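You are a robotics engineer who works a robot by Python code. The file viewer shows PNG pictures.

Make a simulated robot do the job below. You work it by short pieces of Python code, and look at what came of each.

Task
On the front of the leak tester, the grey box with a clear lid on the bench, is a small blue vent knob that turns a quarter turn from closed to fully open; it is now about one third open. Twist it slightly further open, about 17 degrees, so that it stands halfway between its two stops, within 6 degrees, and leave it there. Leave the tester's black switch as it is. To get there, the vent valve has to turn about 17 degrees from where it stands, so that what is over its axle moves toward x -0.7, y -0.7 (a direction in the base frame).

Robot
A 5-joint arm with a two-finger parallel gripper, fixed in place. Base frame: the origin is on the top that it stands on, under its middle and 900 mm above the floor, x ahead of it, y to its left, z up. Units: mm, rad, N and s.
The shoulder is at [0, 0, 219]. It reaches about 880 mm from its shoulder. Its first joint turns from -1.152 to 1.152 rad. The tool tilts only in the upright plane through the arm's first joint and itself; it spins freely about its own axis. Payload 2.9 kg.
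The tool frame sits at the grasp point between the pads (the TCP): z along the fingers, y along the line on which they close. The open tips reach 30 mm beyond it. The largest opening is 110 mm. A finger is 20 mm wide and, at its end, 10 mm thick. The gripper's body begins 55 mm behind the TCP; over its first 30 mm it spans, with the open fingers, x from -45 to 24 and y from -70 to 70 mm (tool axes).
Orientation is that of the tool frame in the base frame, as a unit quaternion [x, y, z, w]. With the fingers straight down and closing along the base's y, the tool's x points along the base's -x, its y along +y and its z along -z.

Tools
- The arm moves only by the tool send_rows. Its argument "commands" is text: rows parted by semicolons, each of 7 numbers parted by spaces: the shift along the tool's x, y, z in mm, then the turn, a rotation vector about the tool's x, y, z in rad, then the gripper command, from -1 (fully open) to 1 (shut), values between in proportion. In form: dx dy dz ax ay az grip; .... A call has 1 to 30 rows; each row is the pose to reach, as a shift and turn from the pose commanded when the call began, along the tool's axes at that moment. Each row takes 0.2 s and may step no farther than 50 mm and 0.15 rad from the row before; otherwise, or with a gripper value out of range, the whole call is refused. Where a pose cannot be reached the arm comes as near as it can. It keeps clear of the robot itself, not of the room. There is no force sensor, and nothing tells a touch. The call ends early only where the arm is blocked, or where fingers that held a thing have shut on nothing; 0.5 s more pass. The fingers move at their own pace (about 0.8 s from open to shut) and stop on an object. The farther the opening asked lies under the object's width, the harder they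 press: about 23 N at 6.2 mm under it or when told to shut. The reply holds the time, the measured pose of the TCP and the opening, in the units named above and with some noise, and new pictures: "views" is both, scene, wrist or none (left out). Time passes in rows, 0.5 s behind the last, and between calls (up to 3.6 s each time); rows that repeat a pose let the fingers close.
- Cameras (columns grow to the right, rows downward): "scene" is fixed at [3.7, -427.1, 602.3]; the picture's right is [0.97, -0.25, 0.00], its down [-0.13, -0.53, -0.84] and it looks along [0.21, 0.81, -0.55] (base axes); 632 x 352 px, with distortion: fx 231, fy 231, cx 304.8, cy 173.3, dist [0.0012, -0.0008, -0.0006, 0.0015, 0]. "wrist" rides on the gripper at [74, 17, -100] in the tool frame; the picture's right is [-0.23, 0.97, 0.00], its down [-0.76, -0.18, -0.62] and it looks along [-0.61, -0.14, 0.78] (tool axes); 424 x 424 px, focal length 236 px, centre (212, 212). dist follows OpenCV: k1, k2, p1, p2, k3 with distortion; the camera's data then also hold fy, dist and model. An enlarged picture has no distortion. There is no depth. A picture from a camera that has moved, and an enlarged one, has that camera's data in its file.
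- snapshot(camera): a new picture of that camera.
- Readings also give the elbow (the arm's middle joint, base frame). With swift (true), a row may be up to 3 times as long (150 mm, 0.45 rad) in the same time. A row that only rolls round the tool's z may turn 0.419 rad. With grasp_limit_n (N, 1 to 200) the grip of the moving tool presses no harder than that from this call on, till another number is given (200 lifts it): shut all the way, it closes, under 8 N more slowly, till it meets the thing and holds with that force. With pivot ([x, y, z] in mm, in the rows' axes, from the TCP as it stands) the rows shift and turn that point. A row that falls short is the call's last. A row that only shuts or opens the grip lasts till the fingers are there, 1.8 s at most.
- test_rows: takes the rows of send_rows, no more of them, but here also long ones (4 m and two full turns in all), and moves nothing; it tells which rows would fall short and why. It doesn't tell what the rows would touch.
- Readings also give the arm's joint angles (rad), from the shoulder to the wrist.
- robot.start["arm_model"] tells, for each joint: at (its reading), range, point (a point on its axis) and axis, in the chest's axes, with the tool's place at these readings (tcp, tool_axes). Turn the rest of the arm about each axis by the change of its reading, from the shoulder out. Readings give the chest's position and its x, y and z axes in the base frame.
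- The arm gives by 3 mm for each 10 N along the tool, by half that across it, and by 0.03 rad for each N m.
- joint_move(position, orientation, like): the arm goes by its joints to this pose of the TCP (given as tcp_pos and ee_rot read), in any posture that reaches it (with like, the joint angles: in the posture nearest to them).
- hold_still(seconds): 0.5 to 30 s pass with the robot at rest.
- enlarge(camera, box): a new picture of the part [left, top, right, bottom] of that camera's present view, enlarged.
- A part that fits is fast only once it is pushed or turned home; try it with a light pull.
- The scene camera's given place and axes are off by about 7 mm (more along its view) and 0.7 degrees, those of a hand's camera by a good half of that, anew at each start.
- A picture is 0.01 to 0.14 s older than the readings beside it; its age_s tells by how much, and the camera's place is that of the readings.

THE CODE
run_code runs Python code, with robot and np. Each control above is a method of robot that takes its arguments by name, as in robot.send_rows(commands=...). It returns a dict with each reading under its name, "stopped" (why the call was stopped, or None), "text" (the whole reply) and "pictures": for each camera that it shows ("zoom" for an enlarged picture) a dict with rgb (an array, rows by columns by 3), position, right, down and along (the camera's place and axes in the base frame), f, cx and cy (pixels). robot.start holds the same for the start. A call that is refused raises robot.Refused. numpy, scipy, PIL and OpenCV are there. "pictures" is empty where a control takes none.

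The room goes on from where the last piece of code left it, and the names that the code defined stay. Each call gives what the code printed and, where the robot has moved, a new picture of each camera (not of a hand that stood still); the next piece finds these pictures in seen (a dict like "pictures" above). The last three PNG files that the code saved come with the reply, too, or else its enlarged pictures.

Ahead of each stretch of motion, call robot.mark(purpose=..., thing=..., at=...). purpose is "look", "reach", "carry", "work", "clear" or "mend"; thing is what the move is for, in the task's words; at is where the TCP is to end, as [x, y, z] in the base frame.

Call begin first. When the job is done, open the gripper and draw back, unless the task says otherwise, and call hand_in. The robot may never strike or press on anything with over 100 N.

Request:
begin()

```text
The code runs in /workdir/runs/start0.
clock: 0.0
tcp_pos: [347.1, 295.0, 257.5]
ee_rot: [-0.001, 1.0, 0.0, 0.0]
gripper_width: 110.2
joint angles: [-0.705, 0.286, 0.0, 1.604, 0.0, 1.251, 0.703]
elbow: [94.3, 79.9, 538.2]
chest position: [0.6, 0.8, 218.6]
chest axes: [[1.0, 0.0004, 0.0], [-0.0004, 1.0, 0.0], [0.0, 0.0, 1.0]]
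at 0 s; pictures: scene, wrist
```

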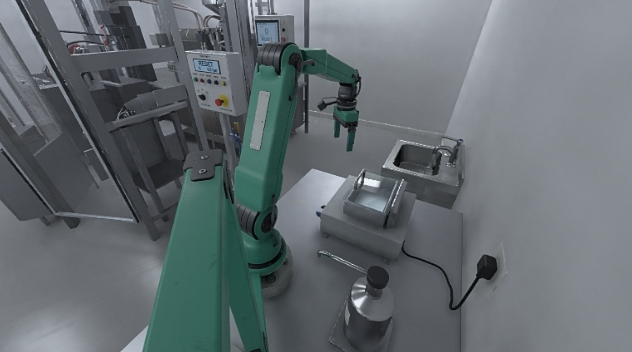

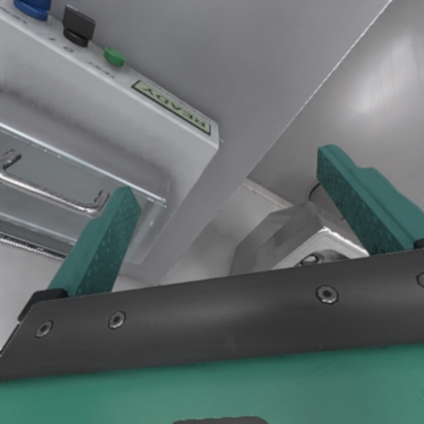

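```python
print(robot.start['text'])
print(robot.start['arm_model'])
for k,v in robot.start['pictures'].items():
    print(k,{a:b for a,b in v.items() if a!='rgb'})
from PIL import Image
r=robot.enlarge(camera='scene',box=[300,160,420,270]); z1=r['pictures']['zoom']; Image.fromarray(z1['rgb']).save('a.png')
r=robot.enlarge(camera='scene',box=[300,190,350,240]); z2=r['pictures']['zoom']; Image.fromarray(z2['rgb']).save('b.png')
r=robot.enlarge(camera='wrist',box=[0,0,140,140]); z3=r['pictures']['zoom']; Image.fromarray(z3['rgb']).save('c.png')
for v in (z1,z2,z3): print(v['rgb'].shape,{a:b for a,b in v.items() if a!='rgb'})
```

```text
clock: 0.0
tcp_pos: [347.1, 295.0, 257.5]
ee_rot: [-0.001, 1.0, 0.0, 0.0]
gripper_width: 110.2
joint angles: [-0.705, 0.286, 0.0, 1.604, 0.0, 1.251, 0.703]
elbow: [94.3, 79.9, 538.2]
chest position: [0.6, 0.8, 218.6]
chest axes: [[1.0, 0.0004, 0.0], [-0.0004, 1.0, 0.0], [0.0, 0.0, 1.0]]
{'at': [-0.70459, 0.28623, 0.0, 1.60431, 0.0, 1.25088, 0.70407], 'range': [[-1.11701, 1.11701], [-1.46608, 2.05949], [0.0, 0.0], [0.03491, 2.56563], [0.0, 0.0], [-1.8675, 2.16421], [-3.00197, 3.00197]], 'point': [[0.0, 0.0, -119.0], [0.0, 0.0, 0.0], [21.9, 18.7, 97.9], [94.4, 80.3, 318.0], [180.1, 153.1, 311.4], [347.3, 295.2, 238.7], [347.3, 295.2, 172.7]], 'axis': [[0.0, 0.0, -1.0], [-0.6477, 0.7619, 0.0], [0.0, 0.0, 0.0], [-0.6477, 0.7619, 0.0], [0.0, 0.0, 0.0], [-0.6477, 0.7619, 0.0], [0.0001, 0.0001, -1.0]], 'slides': [False, False, False, False, False, False, False], 'tcp': [347.3, 295.2, 37.7], 'tool_axes': [[-1.0, -0.0005, -0.0001], [-0.0005, 1.0, 0.0001], [0.0001, 0.0001, -1.0]]}
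scene {'position': array([   3.7, -427.1,  602.3]), 'right': array([ 0.9693, -0.2457,  0.    ]), 'down': array([-0.1342, -0.5294, -0.8377]), 'along': array([ 0.2058,  0.812 , -0.5462]), 'f': 231.0, 'cx': 304.8, 'cy': 173.3, 'fy': 231.0, 'dist': array([ 0.0012, -0.0008, -0.0006,  0.0015,  0.    ]), 'model': 'radial', 'age_s': 0.034}
wrist {'position': array([272.4, 313.2, 356.7]), 'right': array([2.265e-01, 9.739e-01, 5.000e-04]), 'down': array([ 0.7612, -0.1774,  0.6238]), 'along': array([ 0.6077, -0.141 , -0.7816]), 'f': 236.5, 'cx': 212.0, 'cy': 212.0, 'age_s': 0.029}
(351, 632, 3) {'position': array([   3.7, -427.1,  602.3]), 'right': array([ 0.9693, -0.2457,  0.    ]), 'down': array([-0.1342, -0.5294, -0.8377]), 'along': array([ 0.2058,  0.812 , -0.5462]), 'f': 736.9, 'cx': 140.2, 'cy': 42.4, 'age_s': 0.034}
(351, 632, 3) {'position': array([   3.7, -427.1,  602.3]), 'right': array([ 0.9693, -0.2457,  0.    ]), 'down': array([-0.1342, -0.5294, -0.8377]), 'along': array([ 0.2058,  0.812 , -0.5462]), 'f': 1622.1, 'cx': 174.3, 'cy': -117.6, 'age_s': 0.034}
(424, 424, 3) {'position': array([272.4, 313.2, 356.7]), 'right': array([2.265e-01, 9.739e-01, 5.000e-04]), 'down': array([ 0.7612, -0.1774,  0.6238]), 'along': array([ 0.6077, -0.141 , -0.7816]), 'f': 716.3, 'cx': 642.1, 'cy': 642.1, 'age_s': 0.029}
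at 0 s; pictures: a.png, b.png, c.png
```

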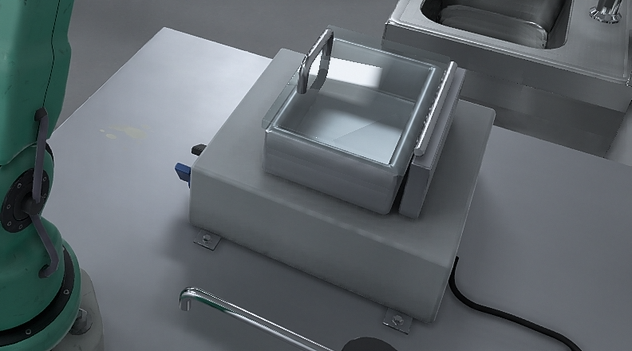

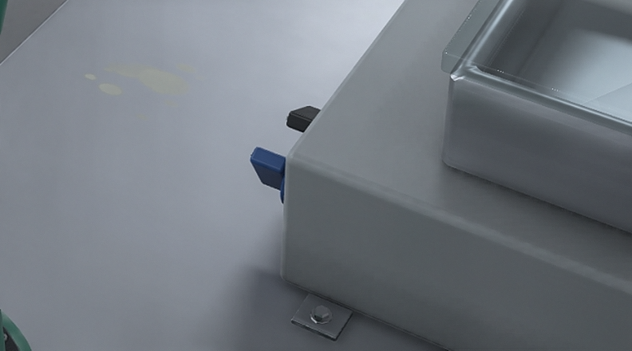

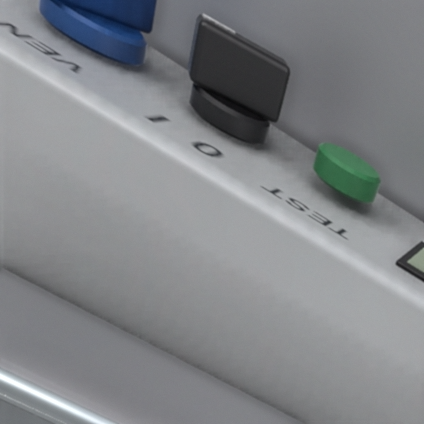

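```python
r=robot.enlarge(camera='scene',box=[306,196,336,226]); z4=r['pictures']['zoom']; Image.fromarray(z4['rgb']).resize((1264,702),Image.LANCZOS).save('a.png')
r=robot.enlarge(camera='wrist',box=[0,0,70,70]); z5=r['pictures']['zoom']; Image.fromarray(z5['rgb']).resize((848,848),Image.LANCZOS).save('b.png')
r=robot.enlarge(camera='wrist',box=[0,0,260,260]); z6=r['pictures']['zoom']; Image.fromarray(z6['rgb']).resize((848,848),Image.LANCZOS).save('c.png')
for v in (z4,z5,z6): print(v['rgb'].shape,{a:b for a,b in v.items() if a!='rgb'})
```

```text
(351, 632, 3) {'position': array([   3.7, -427.1,  602.3]), 'right': array([ 0.9693, -0.2457,  0.    ]), 'down': array([-0.1342, -0.5294, -0.8377]), 'along': array([ 0.2058,  0.812 , -0.5462]), 'f': 2700.5, 'cx': 126.7, 'cy': -265.6, 'age_s': 0.034}
(424, 424, 3) {'position': array([272.4, 313.2, 356.7]), 'right': array([2.265e-01, 9.739e-01, 5.000e-04]), 'down': array([ 0.7612, -0.1774,  0.6238]), 'along': array([ 0.6077, -0.141 , -0.7816]), 'f': 1432.6, 'cx': 1284.1, 'cy': 1284.1, 'age_s': 0.029}
(424, 424, 3) {'position': array([272.4, 313.2, 356.7]), 'right': array([2.265e-01, 9.739e-01, 5.000e-04]), 'down': array([ 0.7612, -0.1774,  0.6238]), 'along': array([ 0.6077, -0.141 , -0.7816]), 'f': 385.7, 'cx': 345.7, 'cy': 345.7, 'age_s': 0.029}
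at 0 s; pictures: a.png, b.png, c.png
```

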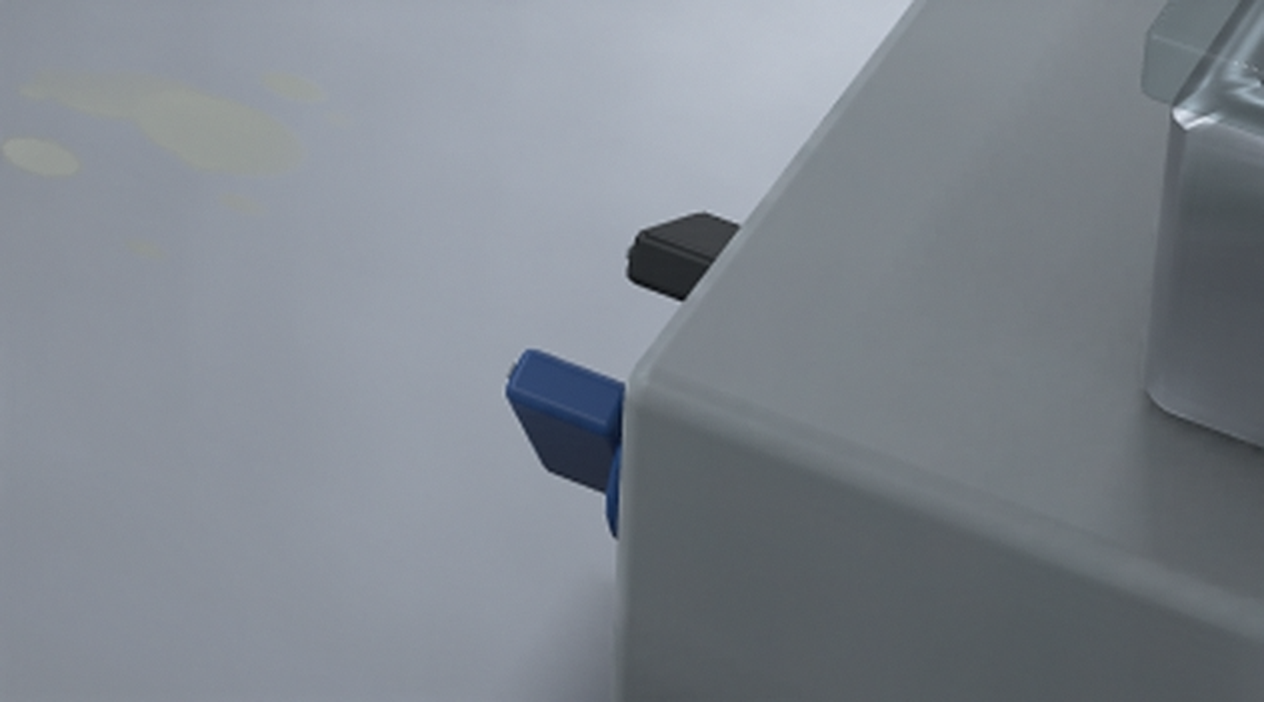

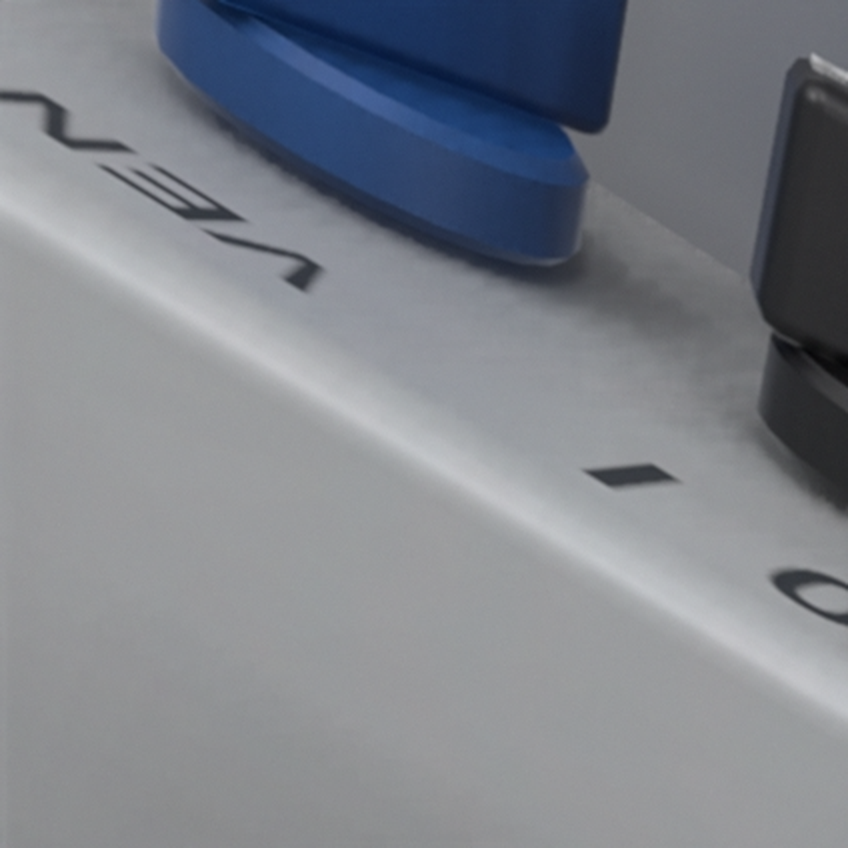

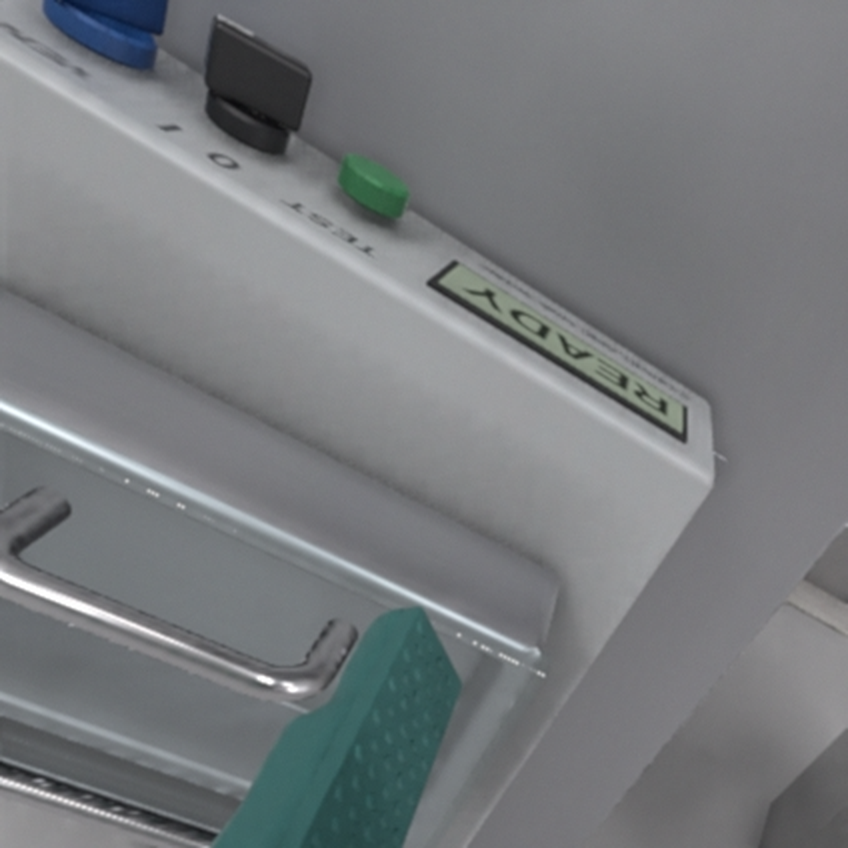

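```python
np.set_printoptions(precision=3,suppress=True)
def ray(c,u,v):
    d=c['along']+c['right']*(u-c['cx'])/c['f']+c['down']*(v-c['cy'])/c['f']
    return np.array(c['position'],float),d/np.linalg.norm(d)
def atz(c,u,v,z):
    p,d=ray(c,u,v); return p+d*(z-p[2])/d[2]
def tri(*obs):
    A=np.zeros((3,3));b=np.zeros(3);R=[]
    for c,u,v in obs:
        p,d=ray(c,u,v);M=np.eye(3)-np.outer(d,d);A+=M;b+=M@p;R.append((M,p))
    x=np.linalg.solve(A,b); return x,[round(np.linalg.norm(M@(x-p)),1) for M,p in R]
def proj(c,P):
    d=np.array(P,float)-c['position']; z=d@c['along']
    return np.stack([c['cx']+c['f']*(d@c['right'])/z,c['cy']+c['f']*(d@c['down'])/z],-1)
print('far top corner',tri((z6,356.5,240.5),(z1,280,48)))
print('black top tip',tri((z3,201,15),(z4,320,117)))
print('near bottom',atz(z2,282,279,0), 'back bottom',atz(z1,434,323,0))
for z in (70,80,90,100):
    a=atz(z2,288,155,z);b=atz(z1,280,48,z);c=atz(z6,356.5,240.5,z);d=atz(z5,0,105,z)
    print(z,a,b,np.degrees(np.arctan2(*(b-a)[1::-1])),'|',d,c,np.degrees(np.arctan2(*(c-d)[1::-1])), atz(z1,451,262,z))
for z in (40,50,60,70): print(z,atz(z4,260,185,z),atz(z5,185,70,z))
```

```text
far top corner (array([381.345, 295.92 ,  79.911]), [np.float64(8.6), np.float64(8.6)])
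black top tip (array([222.328, 176.332,  43.538]), [np.float64(3.5), np.float64(3.5)])
near bottom [194.046 107.219   0.   ] back bottom [380.427 -70.354   0.   ]
70 [198.332 119.791  70.   ] [378.115 306.34   70.   ] 46.05817769769777 | [223.308 121.116  70.   ] [394.832 293.516  70.   ] 45.14580259310631 [388.041 -58.824  70.   ]
80 [194.676 109.517  80.   ] [371.081 292.562  80.   ] 46.058177697697765 | [225.02  127.816  80.   ] [390.561 294.202  80.   ] 45.14580259310631 [380.821 -65.742  80.   ]
90 [191.019  99.243  90.   ] [364.047 278.783  90.   ] 46.05817769769777 | [226.732 134.516  90.   ] [386.291 294.889  90.   ] 45.145802593106296 [373.6   -72.661  90.   ]
100 [187.363  88.969 100.   ] [357.013 265.004 100.   ] 46.058177697697765 | [228.445 141.216 100.   ] [382.021 295.575 100.   ] 45.1458025931063 [366.38  -79.579 100.   ]
40 [193.26  156.152  40.   ] [221.372 134.91   40.   ]
50 [189.889 145.779  50.   ] [222.984 140.54   50.   ]
60 [186.518 135.407  60.   ] [224.595 146.17   60.   ]
70 [183.147 125.034  70.   ] [226.206 151.799  70.   ]
at 0 s; pictures: none, as the robot has not moved
```

```python
def frame(a):
    a=np.radians(a); return np.array([[np.cos(a),np.sin(a),0],[-np.sin(a),np.cos(a),0],[0,0,1]])
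def atn(c,u,v,n,F):
    p,d=ray(c,u,v);p=F@p;d=F@d;return p+d*(n-p[1])/d[1]
Fs=frame(46.06); ns=(Fs@atz(z2,288,155,82))[1]; print(ns, Fs@atz(z2,288,155,82))
for off in (26,30,34):
    a=atn(z4,506/2,390/2,ns+off,Fs);b=atn(z4,547/2,469/2,ns+off,Fs);c=atn(z4,528/2,347/2,ns+off,Fs)
    print(off,a,b,c,'len',np.linalg.norm(a-b),'tilt',np.degrees(np.arctan2(b[0]-a[0],a[2]-b[2])),'thick',np.linalg.norm(c-a))
    a=atn(z4,627/2,277/2,ns+off-4,Fs);b=atn(z4,638/2,233/2,ns+off-4,Fs);c=atn(z4,703/2,211/2,ns+off-4,Fs);print('  black',a,b,c)
print('chamber near-front bottom',Fs@atz(z2,445,163,82))
n_ch=(Fs@atz(z2,445,163,82))[1]
print('chamber top',atn(z2,452,78,n_ch,Fs),'lid lip',atn(z2,442,52,n_ch+8,Fs),'handle',atn(z1,304,62,n_ch-20,Fs))
Fw=frame(45.15); nw=(Fw@atz(z5,0,105,82))[1]; print(nw)
for nm,(c,u,v,o) in dict(discL=(z5,79,20,1),discR=(z5,290,125,1),bladeBot=(z5,303,66,9),blkdiscL=(z3,191,103,1),blkdiscR=(z3,265,140,1),blkTopIn=(z3,192,82,8),blkBotIn=(z3,278,122,8),blkTopOut=(z3,201,20,25),blkBotOut=(z3,290,67,25)).items():
    print(nm,atn(c,u,v,nw+o,Fw))
print('chamber',Fw@atz(z6,556/2,570/2,82))
print(robot.test_rows.__doc__, robot.send_rows.__doc__)
```

```text
-65.08430855574662 [211.959 -65.084  82.   ]
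26 [225.083 -39.084  56.972] [240.08  -39.084  28.853] [231.928 -39.084  59.968] len 31.8688986241426 tilt 28.07345418831006 thick 7.472497635615291
  black [256.905 -43.084  56.085] [260.085 -43.084  62.385] [283.973 -43.084  48.733]
30 [233.239 -35.084  48.581] [248.468 -35.084  20.029] [240.19  -35.084  51.623] len 32.35929002379453 tilt 28.07345418831009 thick 7.587482738101626
  black [265.686 -39.084  47.549] [268.916 -39.084  53.947] [293.177 -39.084  40.082]
34 [241.396 -31.084  40.189] [256.855 -31.084  11.204] [248.452 -31.084  43.277] len 32.84968142344645 tilt 28.073454188310123 thick 7.702467840588168
  black [274.467 -35.084  39.012] [277.747 -35.084  45.509] [302.381 -35.084  31.431]
chamber near-front bottom [ 243.227 -130.769   82.   ]
chamber top [ 238.182 -130.769  136.789] lid lip [ 244.658 -122.769  143.771] handle [ 263.935 -150.769  210.315]
-68.68421526549514
discL [229.06  -67.684  27.543]
discR [255.625 -67.684  13.268]
bladeBot [252.086 -59.684   4.064]
blkdiscL [277.82  -67.684  26.173]
blkdiscR [300.317 -67.684  15.803]
blkTopIn [277.512 -60.684  27.515]
blkBotIn [301.307 -60.684  10.083]
blkTopOut [271.789 -43.684  15.275]
blkBotOut [296.768 -43.684  -2.371]
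chamber [ 449.965 -133.967   82.   ]
None None
at 0 s; pictures: none, as the robot has not moved
```

```python
from scipy.spatial.transform import Rotation as Rot
F=frame(45.4)
def pose(snz,beta):
    P=F.T@np.array(snz,float); az=np.arctan2(P[1],P[0]); b=np.radians(beta)
    z=np.array([-np.sin(b)*np.cos(az),-np.sin(b)*np.sin(az),-np.cos(b)])
    y=np.cross(z,F[1]); y/=np.linalg.norm(y); x=np.cross(y,z)
    return P,np.column_stack([x,y,z])
P0=np.array(robot.start['tcp_pos'],float); R0=Rot.from_quat(robot.start['ee_rot']).as_matrix()
def row(P,R,g,Pc,Rc):
    return ' '.join('%.4f'%v for v in [*(Rc.T@(P-Pc)),*Rot.from_matrix(Rc.T@R).as_rotvec(),g])
for snz,b in (((255,-45,140),5),((250,-47,84),5),((245,-47,84),0),((240,-47,70),-28),((232,-47,64),-45)):
    P,R=pose(snz,b); print(snz,b,robot.test_rows(commands=row(P,R,0,P0,R0))['text'])
def zoom(cam,box,name=None,k=2):
    z=robot.enlarge(camera=cam,box=box)['pictures']['zoom']
    if name:
        h,w=z['rgb'].shape[:2]; Image.fromarray(z['rgb']).resize((w*k,h*k),Image.LANCZOS).save(name)
    return z
fL0=zoom('wrist',[85,165,165,245],'a.png'); fR0=zoom('wrist',[295,125,375,205],'b.png'); g0=zoom('scene',[320,105,375,160],'c.png')
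w0a=zoom('wrist',[50,0,130,80]); w0b=zoom('wrist',[125,65,225,165])
```

```text
(255, -45, 140) 5 every row is in reach
(250, -47, 84) 5 every row is in reach
(245, -47, 84) 0 every row is in reach
(240, -47, 70) -28 would fall short: row 1 (row 1: joint 3 at its end (1 is at the shoulder); short by 81.0 mm and 0.262 rad; no clear posture reaches the last pose from here; it does with the tool turned by [-0.349, 0.384, -0.035] rad about the base axes)
(232, -47, 64) -45 would fall short: row 1 (row 1: the arm can't take that pose from this posture; short by 184.0 mm and 0.768 rad; no clear posture reaches the last pose from here)
at 0 s; pictures: scene, wrist, a.png, b.png, c.png
```

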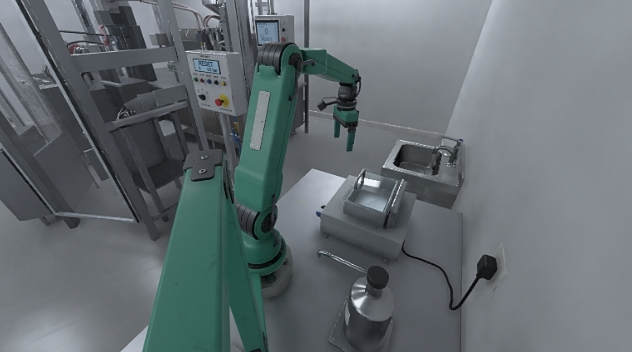

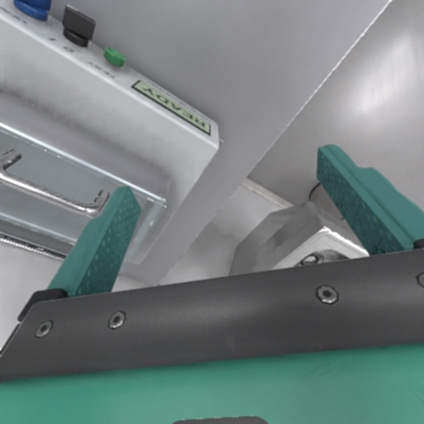

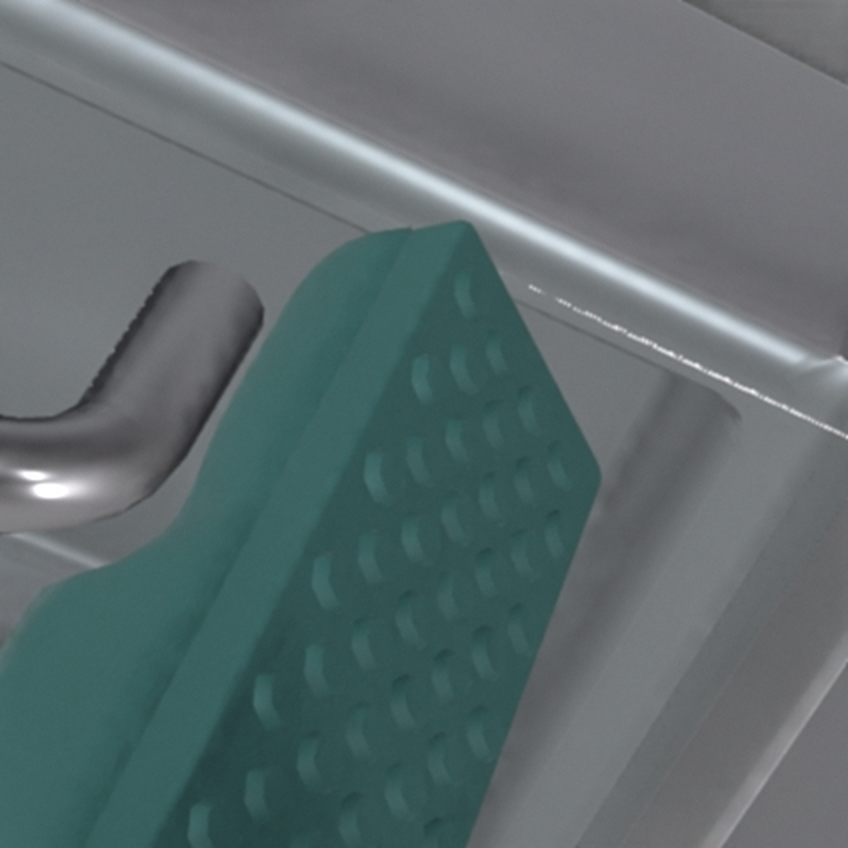

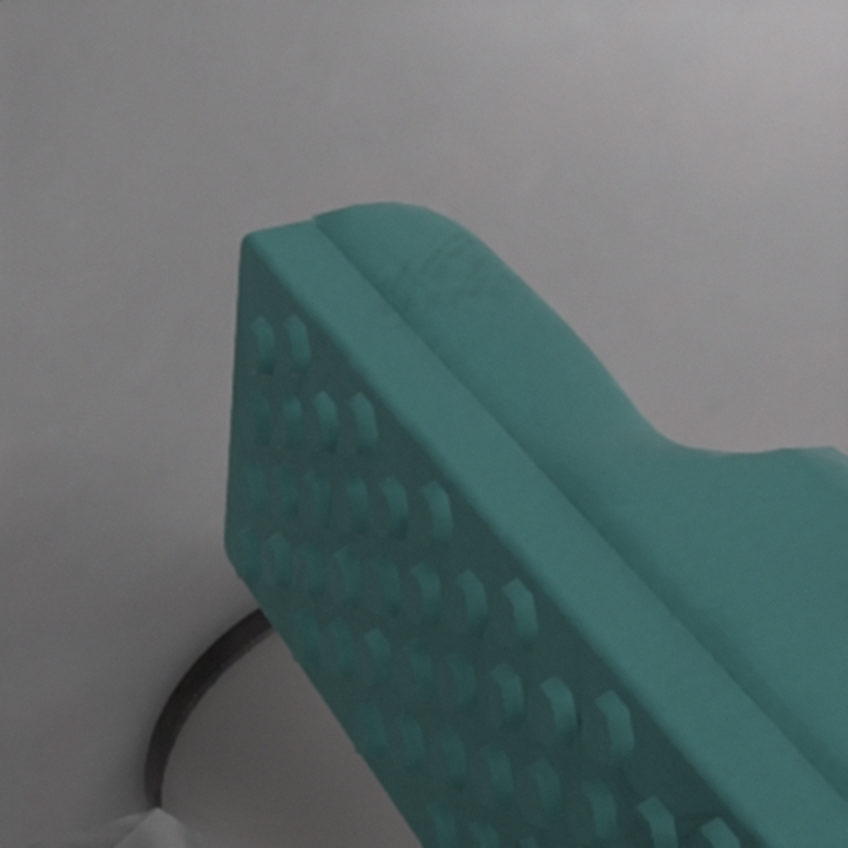

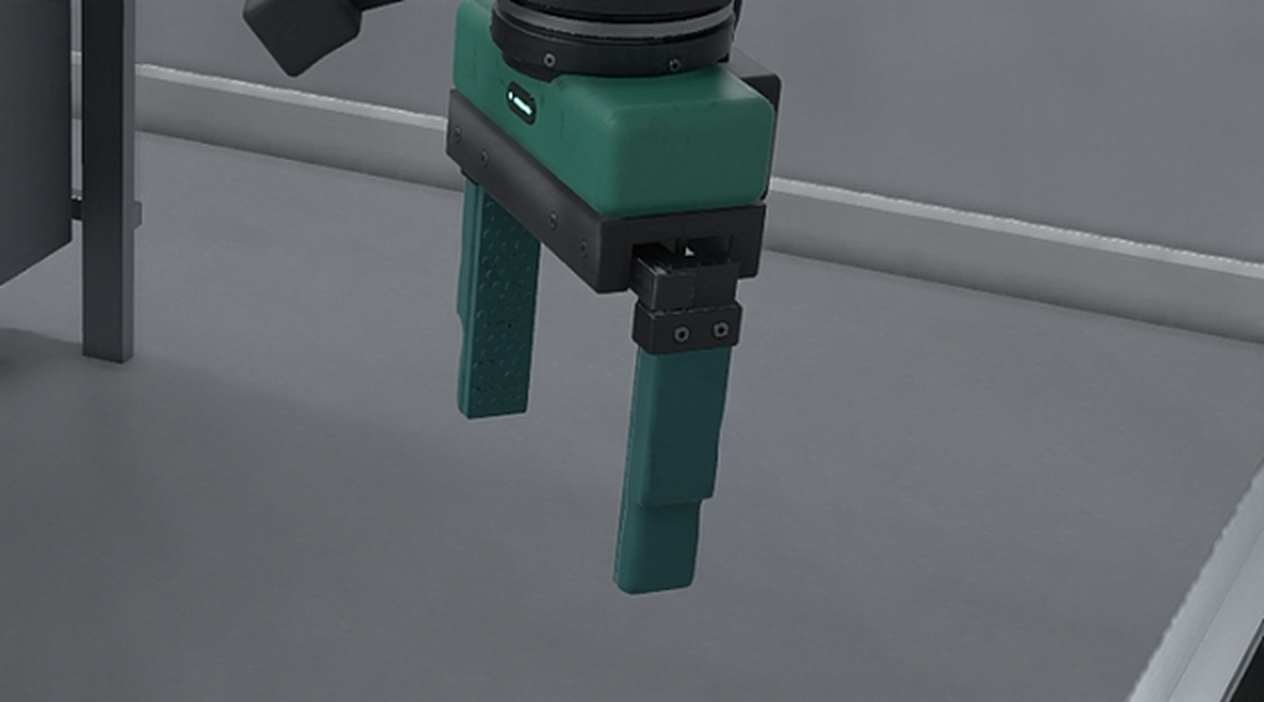

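```python
for c,pts in ((fL0,[((10,-55,30),(469,219)),((-10,-55,30),(603,474))]),(fR0,[((10,55,30),(242,234)),((-10,55,30),(224,555))]),(g0,[((10,55,30),(470,419)),((-10,55,30),(527,412)),((10,-55,30),(613,583))])):
    for p,uv in pts:
        W=P0+R0@np.array(p,float); o,d=ray(c,uv[0]/2,uv[1]/2); e=(o+d*((W-o)@d))-W
        print(p,proj(c,W)*2,uv,'err tool',R0.T@e,'face',F@e)
print({a:b for a,b in fL0.items() if a!='rgb'})
```

```text
(10, -55, 30) [403.004 194.21 ] (469, 219) err tool [-2.656  2.966  0.231] face [ 3.977  0.199 -0.231]
(-10, -55, 30) [543.711 451.159] (603, 474) err tool [-2.582  3.031 -0.094] face [3.97  0.297 0.094]
(10, 55, 30) [ 55.534 217.635] (242, 234) err tool [-1.298  8.461 -3.724] face [6.925 5.03  3.724]
(-10, 55, 30) [ 56.157 534.953] (224, 555) err tool [-1.104  8.29  -3.724] face [6.668 5.048 3.724]
(10, 55, 30) [518.047 408.038] (470, 419) err tool [13.917  3.863  3.835] face [-7.046 12.607 -3.835]
(-10, 55, 30) [579.086 401.361] (527, 412) err tool [14.967  4.601  3.943] face [-7.261 13.873 -3.943]
(10, -55, 30) [664.066 568.146] (613, 583) err tool [13.142  3.604  4.777] face [-6.686 11.875 -4.777]
{'position': array([272.4, 313.2, 356.7]), 'right': array([0.227, 0.974, 0.001]), 'down': array([ 0.761, -0.177,  0.624]), 'along': array([ 0.608, -0.141, -0.782]), 'f': 1253.5, 'cx': 673.1, 'cy': 249.1, 'age_s': 0.029}
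at 0 s; pictures: none, as the robot has not moved
```

```python
from scipy.optimize import least_squares
w=robot.start['pictures']['wrist']
Cw=np.column_stack([w['right'],w['down'],w['along']]); Ct=R0.T@Cw; ct=R0.T@(w['position']-P0); print(Ct,ct)
def fix(c,x):
    C=np.column_stack([c['right'],c['down'],c['along']]); C2=C@Rot.from_rotvec(x[3:6]).as_matrix()
    d=dict(c); d['position']=np.array(c['position'])+C@x[:3]; d['right'],d['down'],d['along']=C2.T; return d
tips=[(fL0,(10,-55,30),(469,219)),(fL0,(-10,-55,30),(603,474)),(fR0,(10,55,30),(242,234)),(fR0,(-10,55,30),(224,555))]
edges=[(fL0,(10,-55),(155,847)),(fL0,(-10,-55),(467,847)),(fR0,(10,55),(762,847)),(fR0,(-10,55),(424,847))]
def res_w(x):
    r=[]
    for c,p,uv in tips: r+=list((proj(fix(c,x),P0+R0@np.array(p,float))*2-uv)/4)
    for c,p,uv in edges:
        a=proj(fix(c,x),P0+R0@np.array([*p,30.]))*2;b=proj(fix(c,x),P0+R0@np.array([*p,-10.]))*2;t=(b-a)/np.linalg.norm(b-a);e=uv-a
        r.append((t[0]*e[1]-t[1]*e[0])/5)
    return np.array(r+list(x[:3]/4)+list(x[3:]/0.007))
s=least_squares(res_w,np.zeros(6)); xw=s.x; print(xw,s.fun)
def res_all(x):
    xw,xs=x[:6],x[6:12]; r=list(res_w(xw))
    for p,uv in [((10,55,30),(470,419)),((-10,55,30),(527,412)),((10,-55,30),(613,583))]:
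        r+=list((proj(fix(g0,xs),P0+R0@np.array(p,float))*2-uv)/3)
    r+=list((proj(fix(z6,xw),x[12:15])-(356.5,240.5))/1.5)+list((proj(fix(z1,xs),x[12:15])-(280,48))/1.5)
    r+=list((proj(fix(z3,xw),x[15:18])-(201,20))/2)+list((proj(fix(z4,xs),x[15:18])-(319,117))/2)
    return np.array(r+list(xs[:3]/[7,7,10])+list(xs[3:]/0.012))
s=least_squares(res_all,np.r_[xw,np.zeros(6),381,296,80,222,176,44]); xw=s.x[:6];xs=s.x[6:12]; print(xw,xs,F@s.x[12:15],F@s.x[15:18],s.fun)
print('near bottom',F@atz(fix(z2,xs),282,279,0))
for z in (75,80,85): print(z,F@atz(fix(z2,xs),288,155,z),F@atz(fix(z1,xs),280,48,z),F@atz(fix(z5,xw),0,105,z),F@atz(fix(z6,xw),356.5,240.5,z))
for n in (-54,-50,-46,-42): print(n,atn(fix(z4,xs),253,195,n,F),atn(fix(z4,xs),273.5,234.5,n,F))
```

```text
[[-0.228 -0.761 -0.607]
 [ 0.973 -0.179 -0.142]
 [-0.001 -0.624  0.782]] [ 74.663  18.349 -99.2  ]
[-7.087 -3.25   7.451 -0.007  0.004 -0.004] [-0.525 -1.36   1.363  1.695  0.005 -1.703 -0.128  1.184 -1.052  1.481
  0.409 -1.63  -1.772 -0.812  1.863 -1.003  0.584 -0.574]
[-7.11  -3.203  7.448 -0.007  0.004 -0.004] [ 2.631 -3.493  0.582 -0.     0.014 -0.001] [477.186 -73.486  84.946] [285.796 -44.048  49.323] [-0.504 -1.372  1.362  1.703 -0.006 -1.654 -0.144  1.233 -1.075  1.47
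  0.458 -1.636 -1.778 -0.801  1.862 -0.953  0.604 -0.589 -0.602  0.257
  0.69   0.422 -0.155 -0.564 -0.006 -0.353  0.597 -0.232 -0.012  0.081
 -0.101 -0.004  0.376 -0.499  0.058 -0.022  1.167 -0.111]
near bottom [223.673 -73.125   0.   ]
75 [230.822 -68.969  75.   ] [490.515 -68.364  75.   ] [247.539 -77.383  75.   ] [479.966 -77.392  75.   ]
80 [225.831 -71.182  80.   ] [483.074 -70.583  80.   ] [250.493 -75.597  80.   ] [478.677 -75.606  80.   ]
85 [220.841 -73.396  85.   ] [475.633 -72.802  85.   ] [253.447 -73.812  85.   ] [477.387 -73.82   85.   ]
-54 [220.718 -54.     73.489] [235.889 -54.     45.681]
-50 [229.033 -50.     64.972] [244.447 -50.     36.718]
-46 [237.348 -46.     56.455] [253.005 -46.     27.756]
-42 [245.663 -42.     47.938] [261.564 -42.     18.793]
at 0 s; pictures: none, as the robot has not moved
```

```python
Pc,Rc=P0.copy(),R0.copy()
def ease(t): return t*t*(3-2*t)
def pose_spin(P,beta,xdir):
    az=np.arctan2(P[1],P[0]); b=np.radians(beta)
    z=np.array([-np.sin(b)*np.cos(az),-np.sin(b)*np.sin(az),-np.cos(b)])
    y=np.cross(z,xdir); y/=np.linalg.norm(y); return np.column_stack([np.cross(y,z),y,z])
hov=np.array([258,-53,135.]); P1,R1=pose(hov,5); G=1-2*40/110
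rows=[];N=11
for i in range(1,N+1):
    e=ease(i/N); P=P0+(P1-P0)*e; a=np.radians(180+(135.4-180)*e)
    rows.append(row(P,pose_spin(P,5*e,np.array([np.cos(a),np.sin(a),0])),-1+(G+1)*min(1,i/7),Pc,Rc))
cmd=';'.join(rows); t=robot.test_rows(commands=cmd)['text']; print(t)
assert 'every row' in t
robot.mark(purpose='reach',thing='blue vent knob',at=P1.round(1).tolist())
r1=robot.send_rows(commands=cmd); Pc,Rc=P1,R1; print(r1['text'],P1,Rot.from_matrix(R1).as_quat())
```

```text
every row is in reach
clock: 2.7
tcp_pos: [219.3, 145.2, 133.1]
ee_rot: [0.38, 0.924, -0.035, -0.024]
gripper_width: 39.9
joint angles: [-0.588, -0.016, 0.0, 2.393, 0.0, 0.85, 1.367]
elbow: [21.1, 12.4, 557.8]
joints allow a turn about the tool's z of: [1.571, -4.363]
chest position: [0.6, 0.8, 218.6]
chest axes: [[1.0, 0.0, 0.0], [0.0, 1.0, 0.0], [0.0, 0.0, 1.0]] [218.893 146.489 135.   ] [ 0.379  0.924 -0.036 -0.024]
at 3 s; pictures: scene, wrist
```

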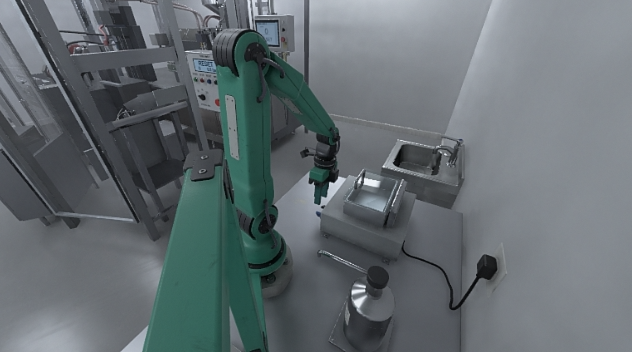

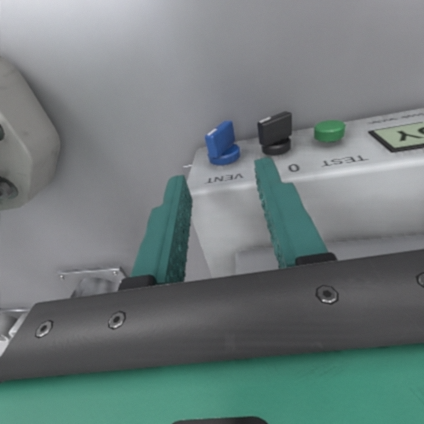

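```python
h1=zoom('wrist',[187,108,258,179],'a.png'); h2=zoom('wrist',[240,100,311,171],'b.png'); h3=zoom('scene',[300,188,345,233],'c.png')
for v in (h1,h2,h3,seen['wrist']): print({a:b for a,b in v.items() if a!='rgb'})
print(robot.snapshot(camera='wrist')['text'])
```

```text
{'position': array([185.5, 213.9, 234.1]), 'right': array([ 0.844,  0.53 , -0.084]), 'down': array([ 0.46 , -0.633,  0.623]), 'along': array([ 0.277, -0.564, -0.778]), 'f': 1412.4, 'cx': 149.3, 'cy': 621.1, 'age_s': 0.033}
{'position': array([185.5, 213.9, 234.1]), 'right': array([ 0.844,  0.53 , -0.084]), 'down': array([ 0.46 , -0.633,  0.623]), 'along': array([ 0.277, -0.564, -0.778]), 'f': 1412.4, 'cx': -167.2, 'cy': 668.8, 'age_s': 0.033}
{'position': array([   3.6, -427.1,  602.3]), 'right': array([ 0.969, -0.246,  0.   ]), 'down': array([-0.134, -0.529, -0.838]), 'along': array([ 0.206,  0.812, -0.546]), 'f': 1802.0, 'cx': 178.0, 'cy': -115.0, 'age_s': 0.038}
{'position': array([185.5, 213.9, 234.1]), 'right': array([ 0.844,  0.53 , -0.084]), 'down': array([ 0.46 , -0.633,  0.623]), 'along': array([ 0.277, -0.564, -0.778]), 'f': 236.5, 'cx': 212.0, 'cy': 212.0, 'age_s': 0.033}
taken
at 3 s; pictures: a.png, b.png, c.png
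```

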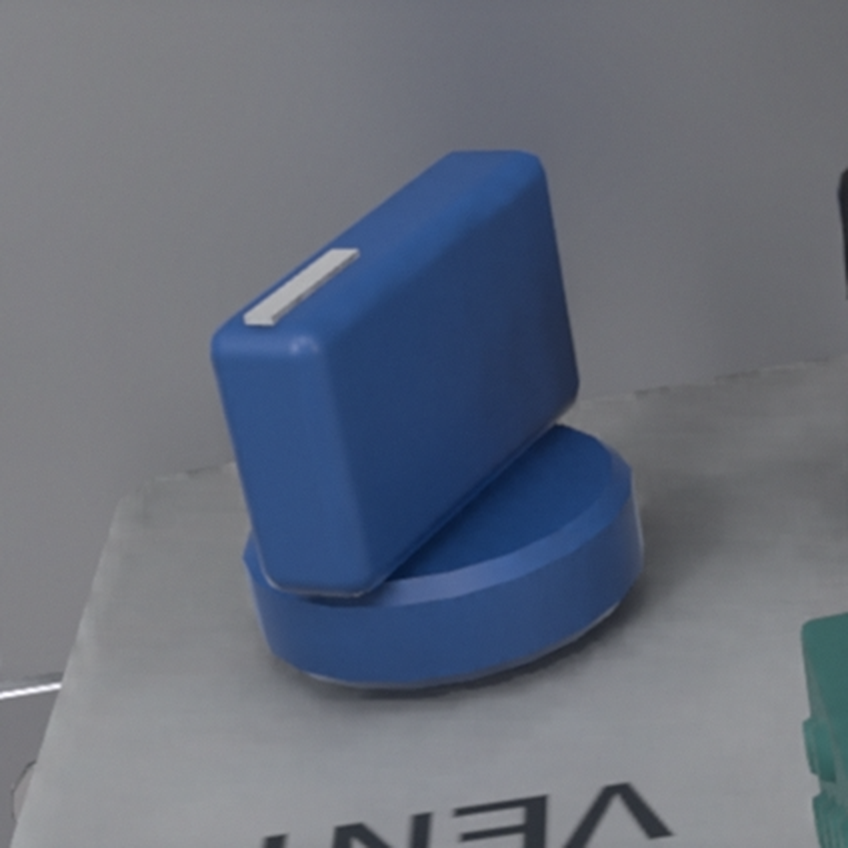

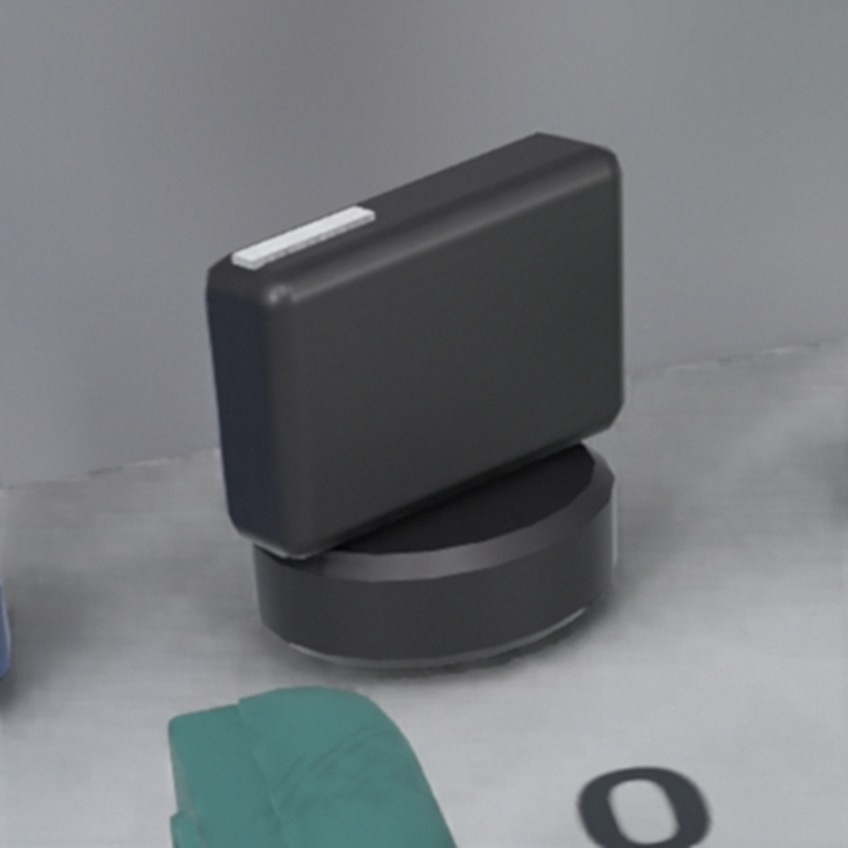

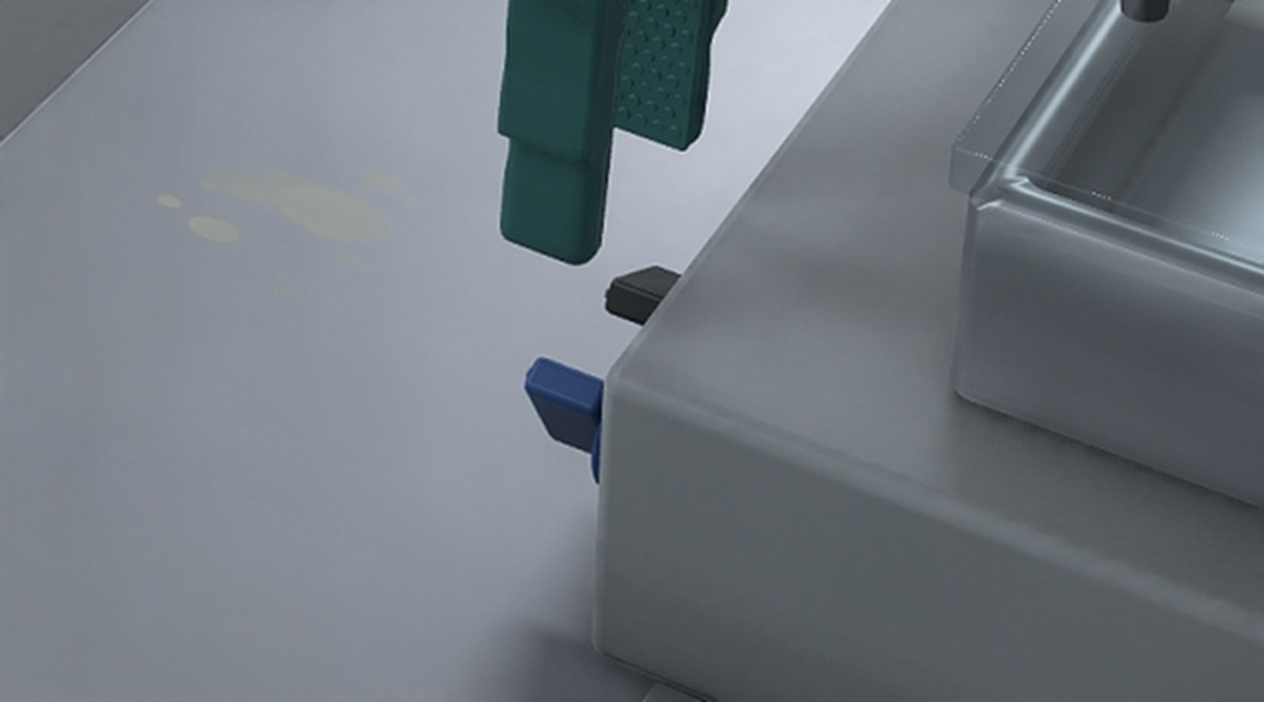

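```python
h4=zoom('wrist',[155,130,295,270],'a.png'); h5=zoom('wrist',[310,85,424,199],'b.png'); Image.fromarray(w0a['rgb']).resize((848,848),Image.LANCZOS).save('c.png')
```

```text
at 3 s; pictures: a.png, b.png, c.png
```

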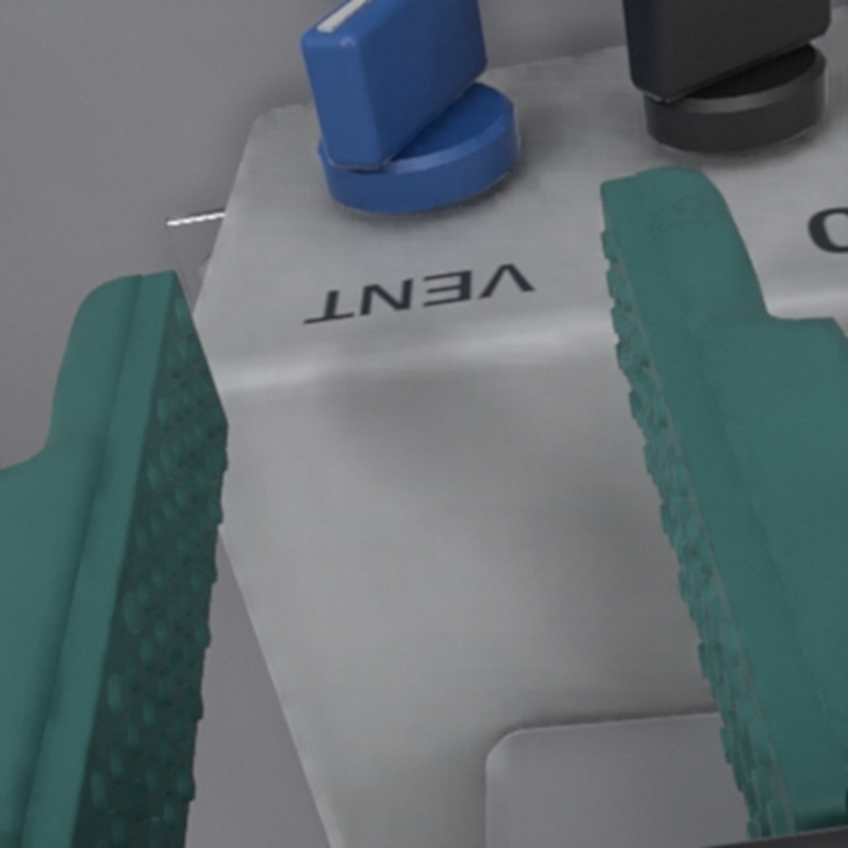

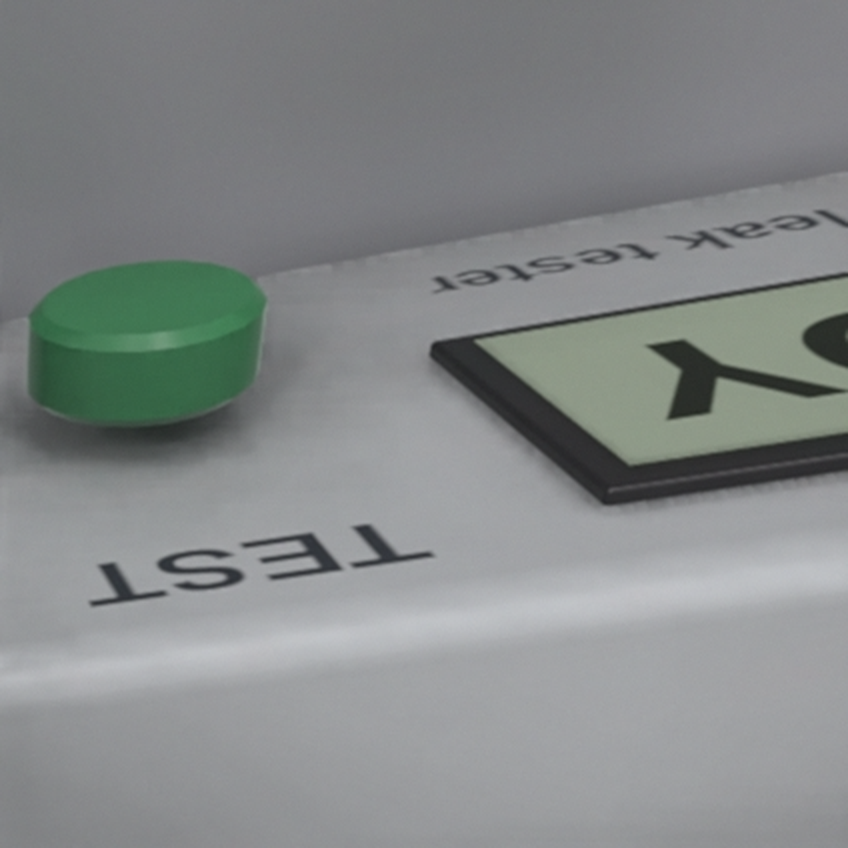

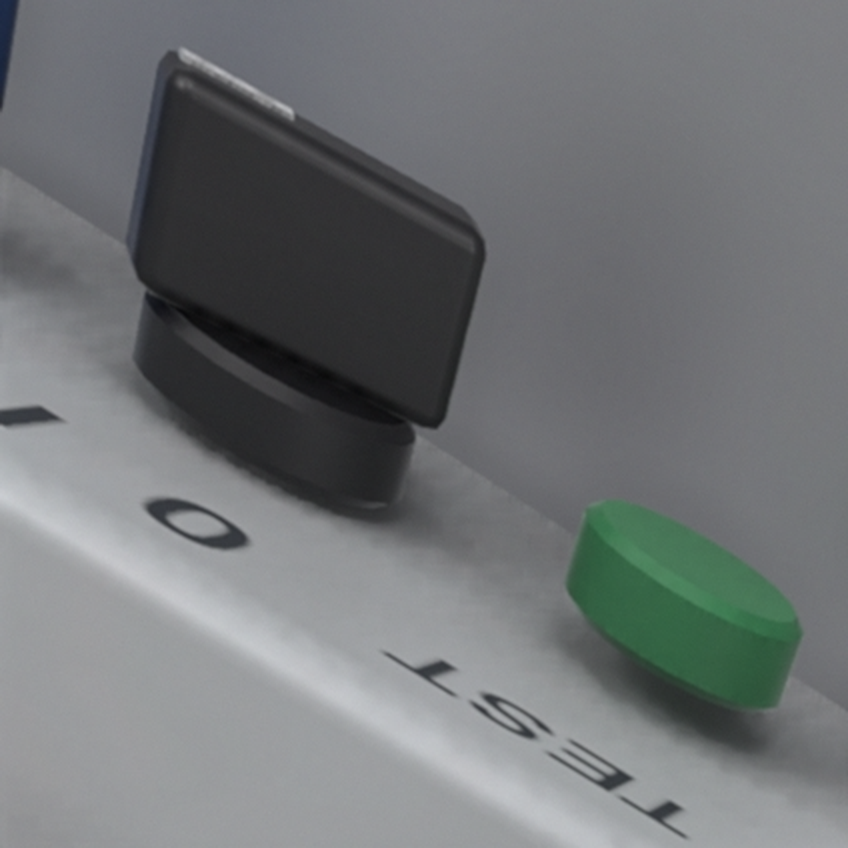

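```python
def toolpose(c):
    C=np.column_stack([c['right'],c['down'],c['along']]); R=C@Ct.T; U,_,V=np.linalg.svd(R); R=U@V
    return c['position']-R@ct,R
Pm1,Rm1=toolpose(h1); print(Pm1,r1['tcp_pos'],Rot.from_matrix(Rm1@R1.T).as_rotvec())
print('cam in tool now', Rot.from_quat(r1['ee_rot']).as_matrix().T@(h1['position']-np.array(r1['tcp_pos'])))
am=robot.start['arm_model']
def fk(q):
    P=np.array(am['tcp'],float);R=np.array(am['tool_axes'],float).T
    for i in range(6,-1,-1):
        ax=np.array(am['axis'][i],float)
        if not ax.any(): continue
        M=Rot.from_rotvec(ax/np.linalg.norm(ax)*(q[i]-am['at'][i])).as_matrix();p=np.array(am['point'][i]);P=p+M@(P-p);R=M@R
    return P+[0,0,219],R
print([k for k in r1]); 
q1=r1.get('joint angles',r1.get('joint_angles')); print(fk(q1)[0], fk(am['at'])[0])
print('cam in tool by model',fk(am['at'])[1].T@(w['position']-fk(am['at'])[0]))
```

```text
[218.727 143.772 135.459] [219.3, 145.2, 133.1] [ 0.002 -0.002  0.   ]
cam in tool now [  74.153   16.636 -101.428]
['stopped', 'text', 'clock', 'tcp_pos', 'ee_rot', 'gripper_width', 'joint angles', 'elbow', "joints allow a turn about the tool's z of", 'chest position', 'chest axes', 'pictures']
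[218.669 145.743 133.959] [347.3 295.2 256.7]
cam in tool by model [  74.881   18.047 -100.006]
at 3 s; pictures: none, as the robot has not moved
```

```python
ct=np.array([74.4,17.5,-100.]); Pm0,Rm0=toolpose(w); Pm1,Rm1=toolpose(h1); print(Pm0,Pm1,P1)
corr={'strIn':[(w0a,293,112),(h2,366,210)],'strOut':[(w0a,183,49),(h2,243,258)],'T2':[(w0a,383,652),(h5,90,605)],'T1':[(w0a,690,838),(h5,434,555)],
'Vtop':[(z5,308,292),(h1,673,835)],'Vbot':[(z5,319,265),(h1,620,785)],'E':[(z5,247,220),(h1,548,795)],'d1':[(z6,440,285),(h5,629,465)],'d2':[(z6,459,262),(h5,473,338)]}
names=list(corr)
def res_ba(x):
    xw=x[:6];fw,dy=x[6:8];ang,nf=x[8:10];X=x[10:].reshape(-1,3);r=[]
    def fp(p): return np.array([np.sign(p[0])*fw,p[1]+np.sign(p[1])*dy,p[2]])
    for c,p,uv in tips: r+=list((proj(fix(c,xw),Pm0+Rm0@fp(p))*2-uv)/3)
    for p,uv in [((10,-20,30),(176,270)),((-10,-20,30),(229,425)),((10,20,30),(600,183))]: r+=list((proj(fix(h4,xw),Pm1+Rm1@fp(p))*2-uv)/2.5)
    for c,p,uv in edges:
        a=proj(fix(c,xw),Pm0+Rm0@fp([*p,30.]))*2;b=proj(fix(c,xw),Pm0+Rm0@fp([*p,-10.]))*2;t=(b-a)/np.linalg.norm(b-a);e=uv-a
        r.append((t[0]*e[1]-t[1]*e[0])/4)
    for k,Xi in zip(names,X):
        for c,u,v in corr[k]: r+=list((proj(fix(c,xw),Xi)*2-(u,v))/3)
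        if k in('T1','T2','Vtop','Vbot','E'): r.append((frame(ang)[1]@Xi-nf)/0.2)
    return np.array(r+list(xw[:3]/4)+list(xw[3:]/0.007)+[(fw-10)/1,dy/1])
X0=np.array([tri(*[(fix(c,xw),u/2,v/2) for c,u,v in corr[k]])[0] for k in names])
s=least_squares(res_ba,np.r_[xw,10,0,45.4,-73,X0.ravel()]); xw=s.x[:6]; print(s.x[:10]); print(s.fun)
cov=np.linalg.inv(s.jac.T@s.jac); print(np.sqrt(np.diag(cov))[:25])
for k,Xi in zip(names,s.x[10:].reshape(-1,3)): print(k,F@Xi)
print('bottom edge',[F@atz(fix(c,xw),u/2,v/2,0) for c,u,v in [(h1,160,478),(h1,700,380),(h2,800,348),(h5,800,181)]])
```

```text
[346.835 295.849 256.7  ] [219.077 144.522 134.597] [218.893 146.489 135.   ]
[ -6.031  -2.831   4.747  -0.001   0.001  -0.009   9.756   1.196  44.876
 -66.317]
[ 1.501 -1.407  1.348 -0.87   0.929  1.567  0.93   0.756 -0.622 -0.475
 -0.46   0.108  1.518 -0.067 -1.597 -0.706 -1.294 -0.927 -0.371  0.371
  0.018 -0.33  -0.641  0.632  0.041 -0.576 -0.198  0.225  0.02  -0.246
  0.037 -0.712  0.651  0.131 -0.841 -0.008 -0.399  0.327  0.12  -0.399
 -0.004 -0.312 -0.118  0.305 -0.319 -0.327  0.208  0.176 -0.267  0.214
  0.302  0.039 -0.037 -0.002  0.014  0.014 -0.014 -0.     0.005 -1.508
 -0.708  1.187 -0.184  0.151 -1.354 -0.244  1.196]
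[0.435 0.404 0.585 0.003 0.003 0.001 0.084 0.209 0.345 2.196 0.507 0.532
 1.583 0.482 0.564 1.608 0.583 0.448 1.158 0.606 0.409 1.078 0.508 0.676
 1.382]
strIn [290.467 -41.124  44.56 ]
strOut [282.608 -41.101  48.921]
T2 [319.289 -69.234  78.118]
T1 [347.974 -69.506  77.515]
Vtop [265.746 -68.752  78.839]
Vbot [262.545 -68.788  71.742]
E [257.907 -68.62   72.09 ]
d1 [366.816 -68.495  69.01 ]
d2 [365.541 -67.148  39.999]
bottom edge [array([222.015, -72.365,   0.   ]), array([268.53 , -72.343,   0.   ]), array([326.1  , -72.767,   0.   ]), array([416.415, -72.902,   0.   ])]
at 3 s; pictures: none, as the robot has not moved
```

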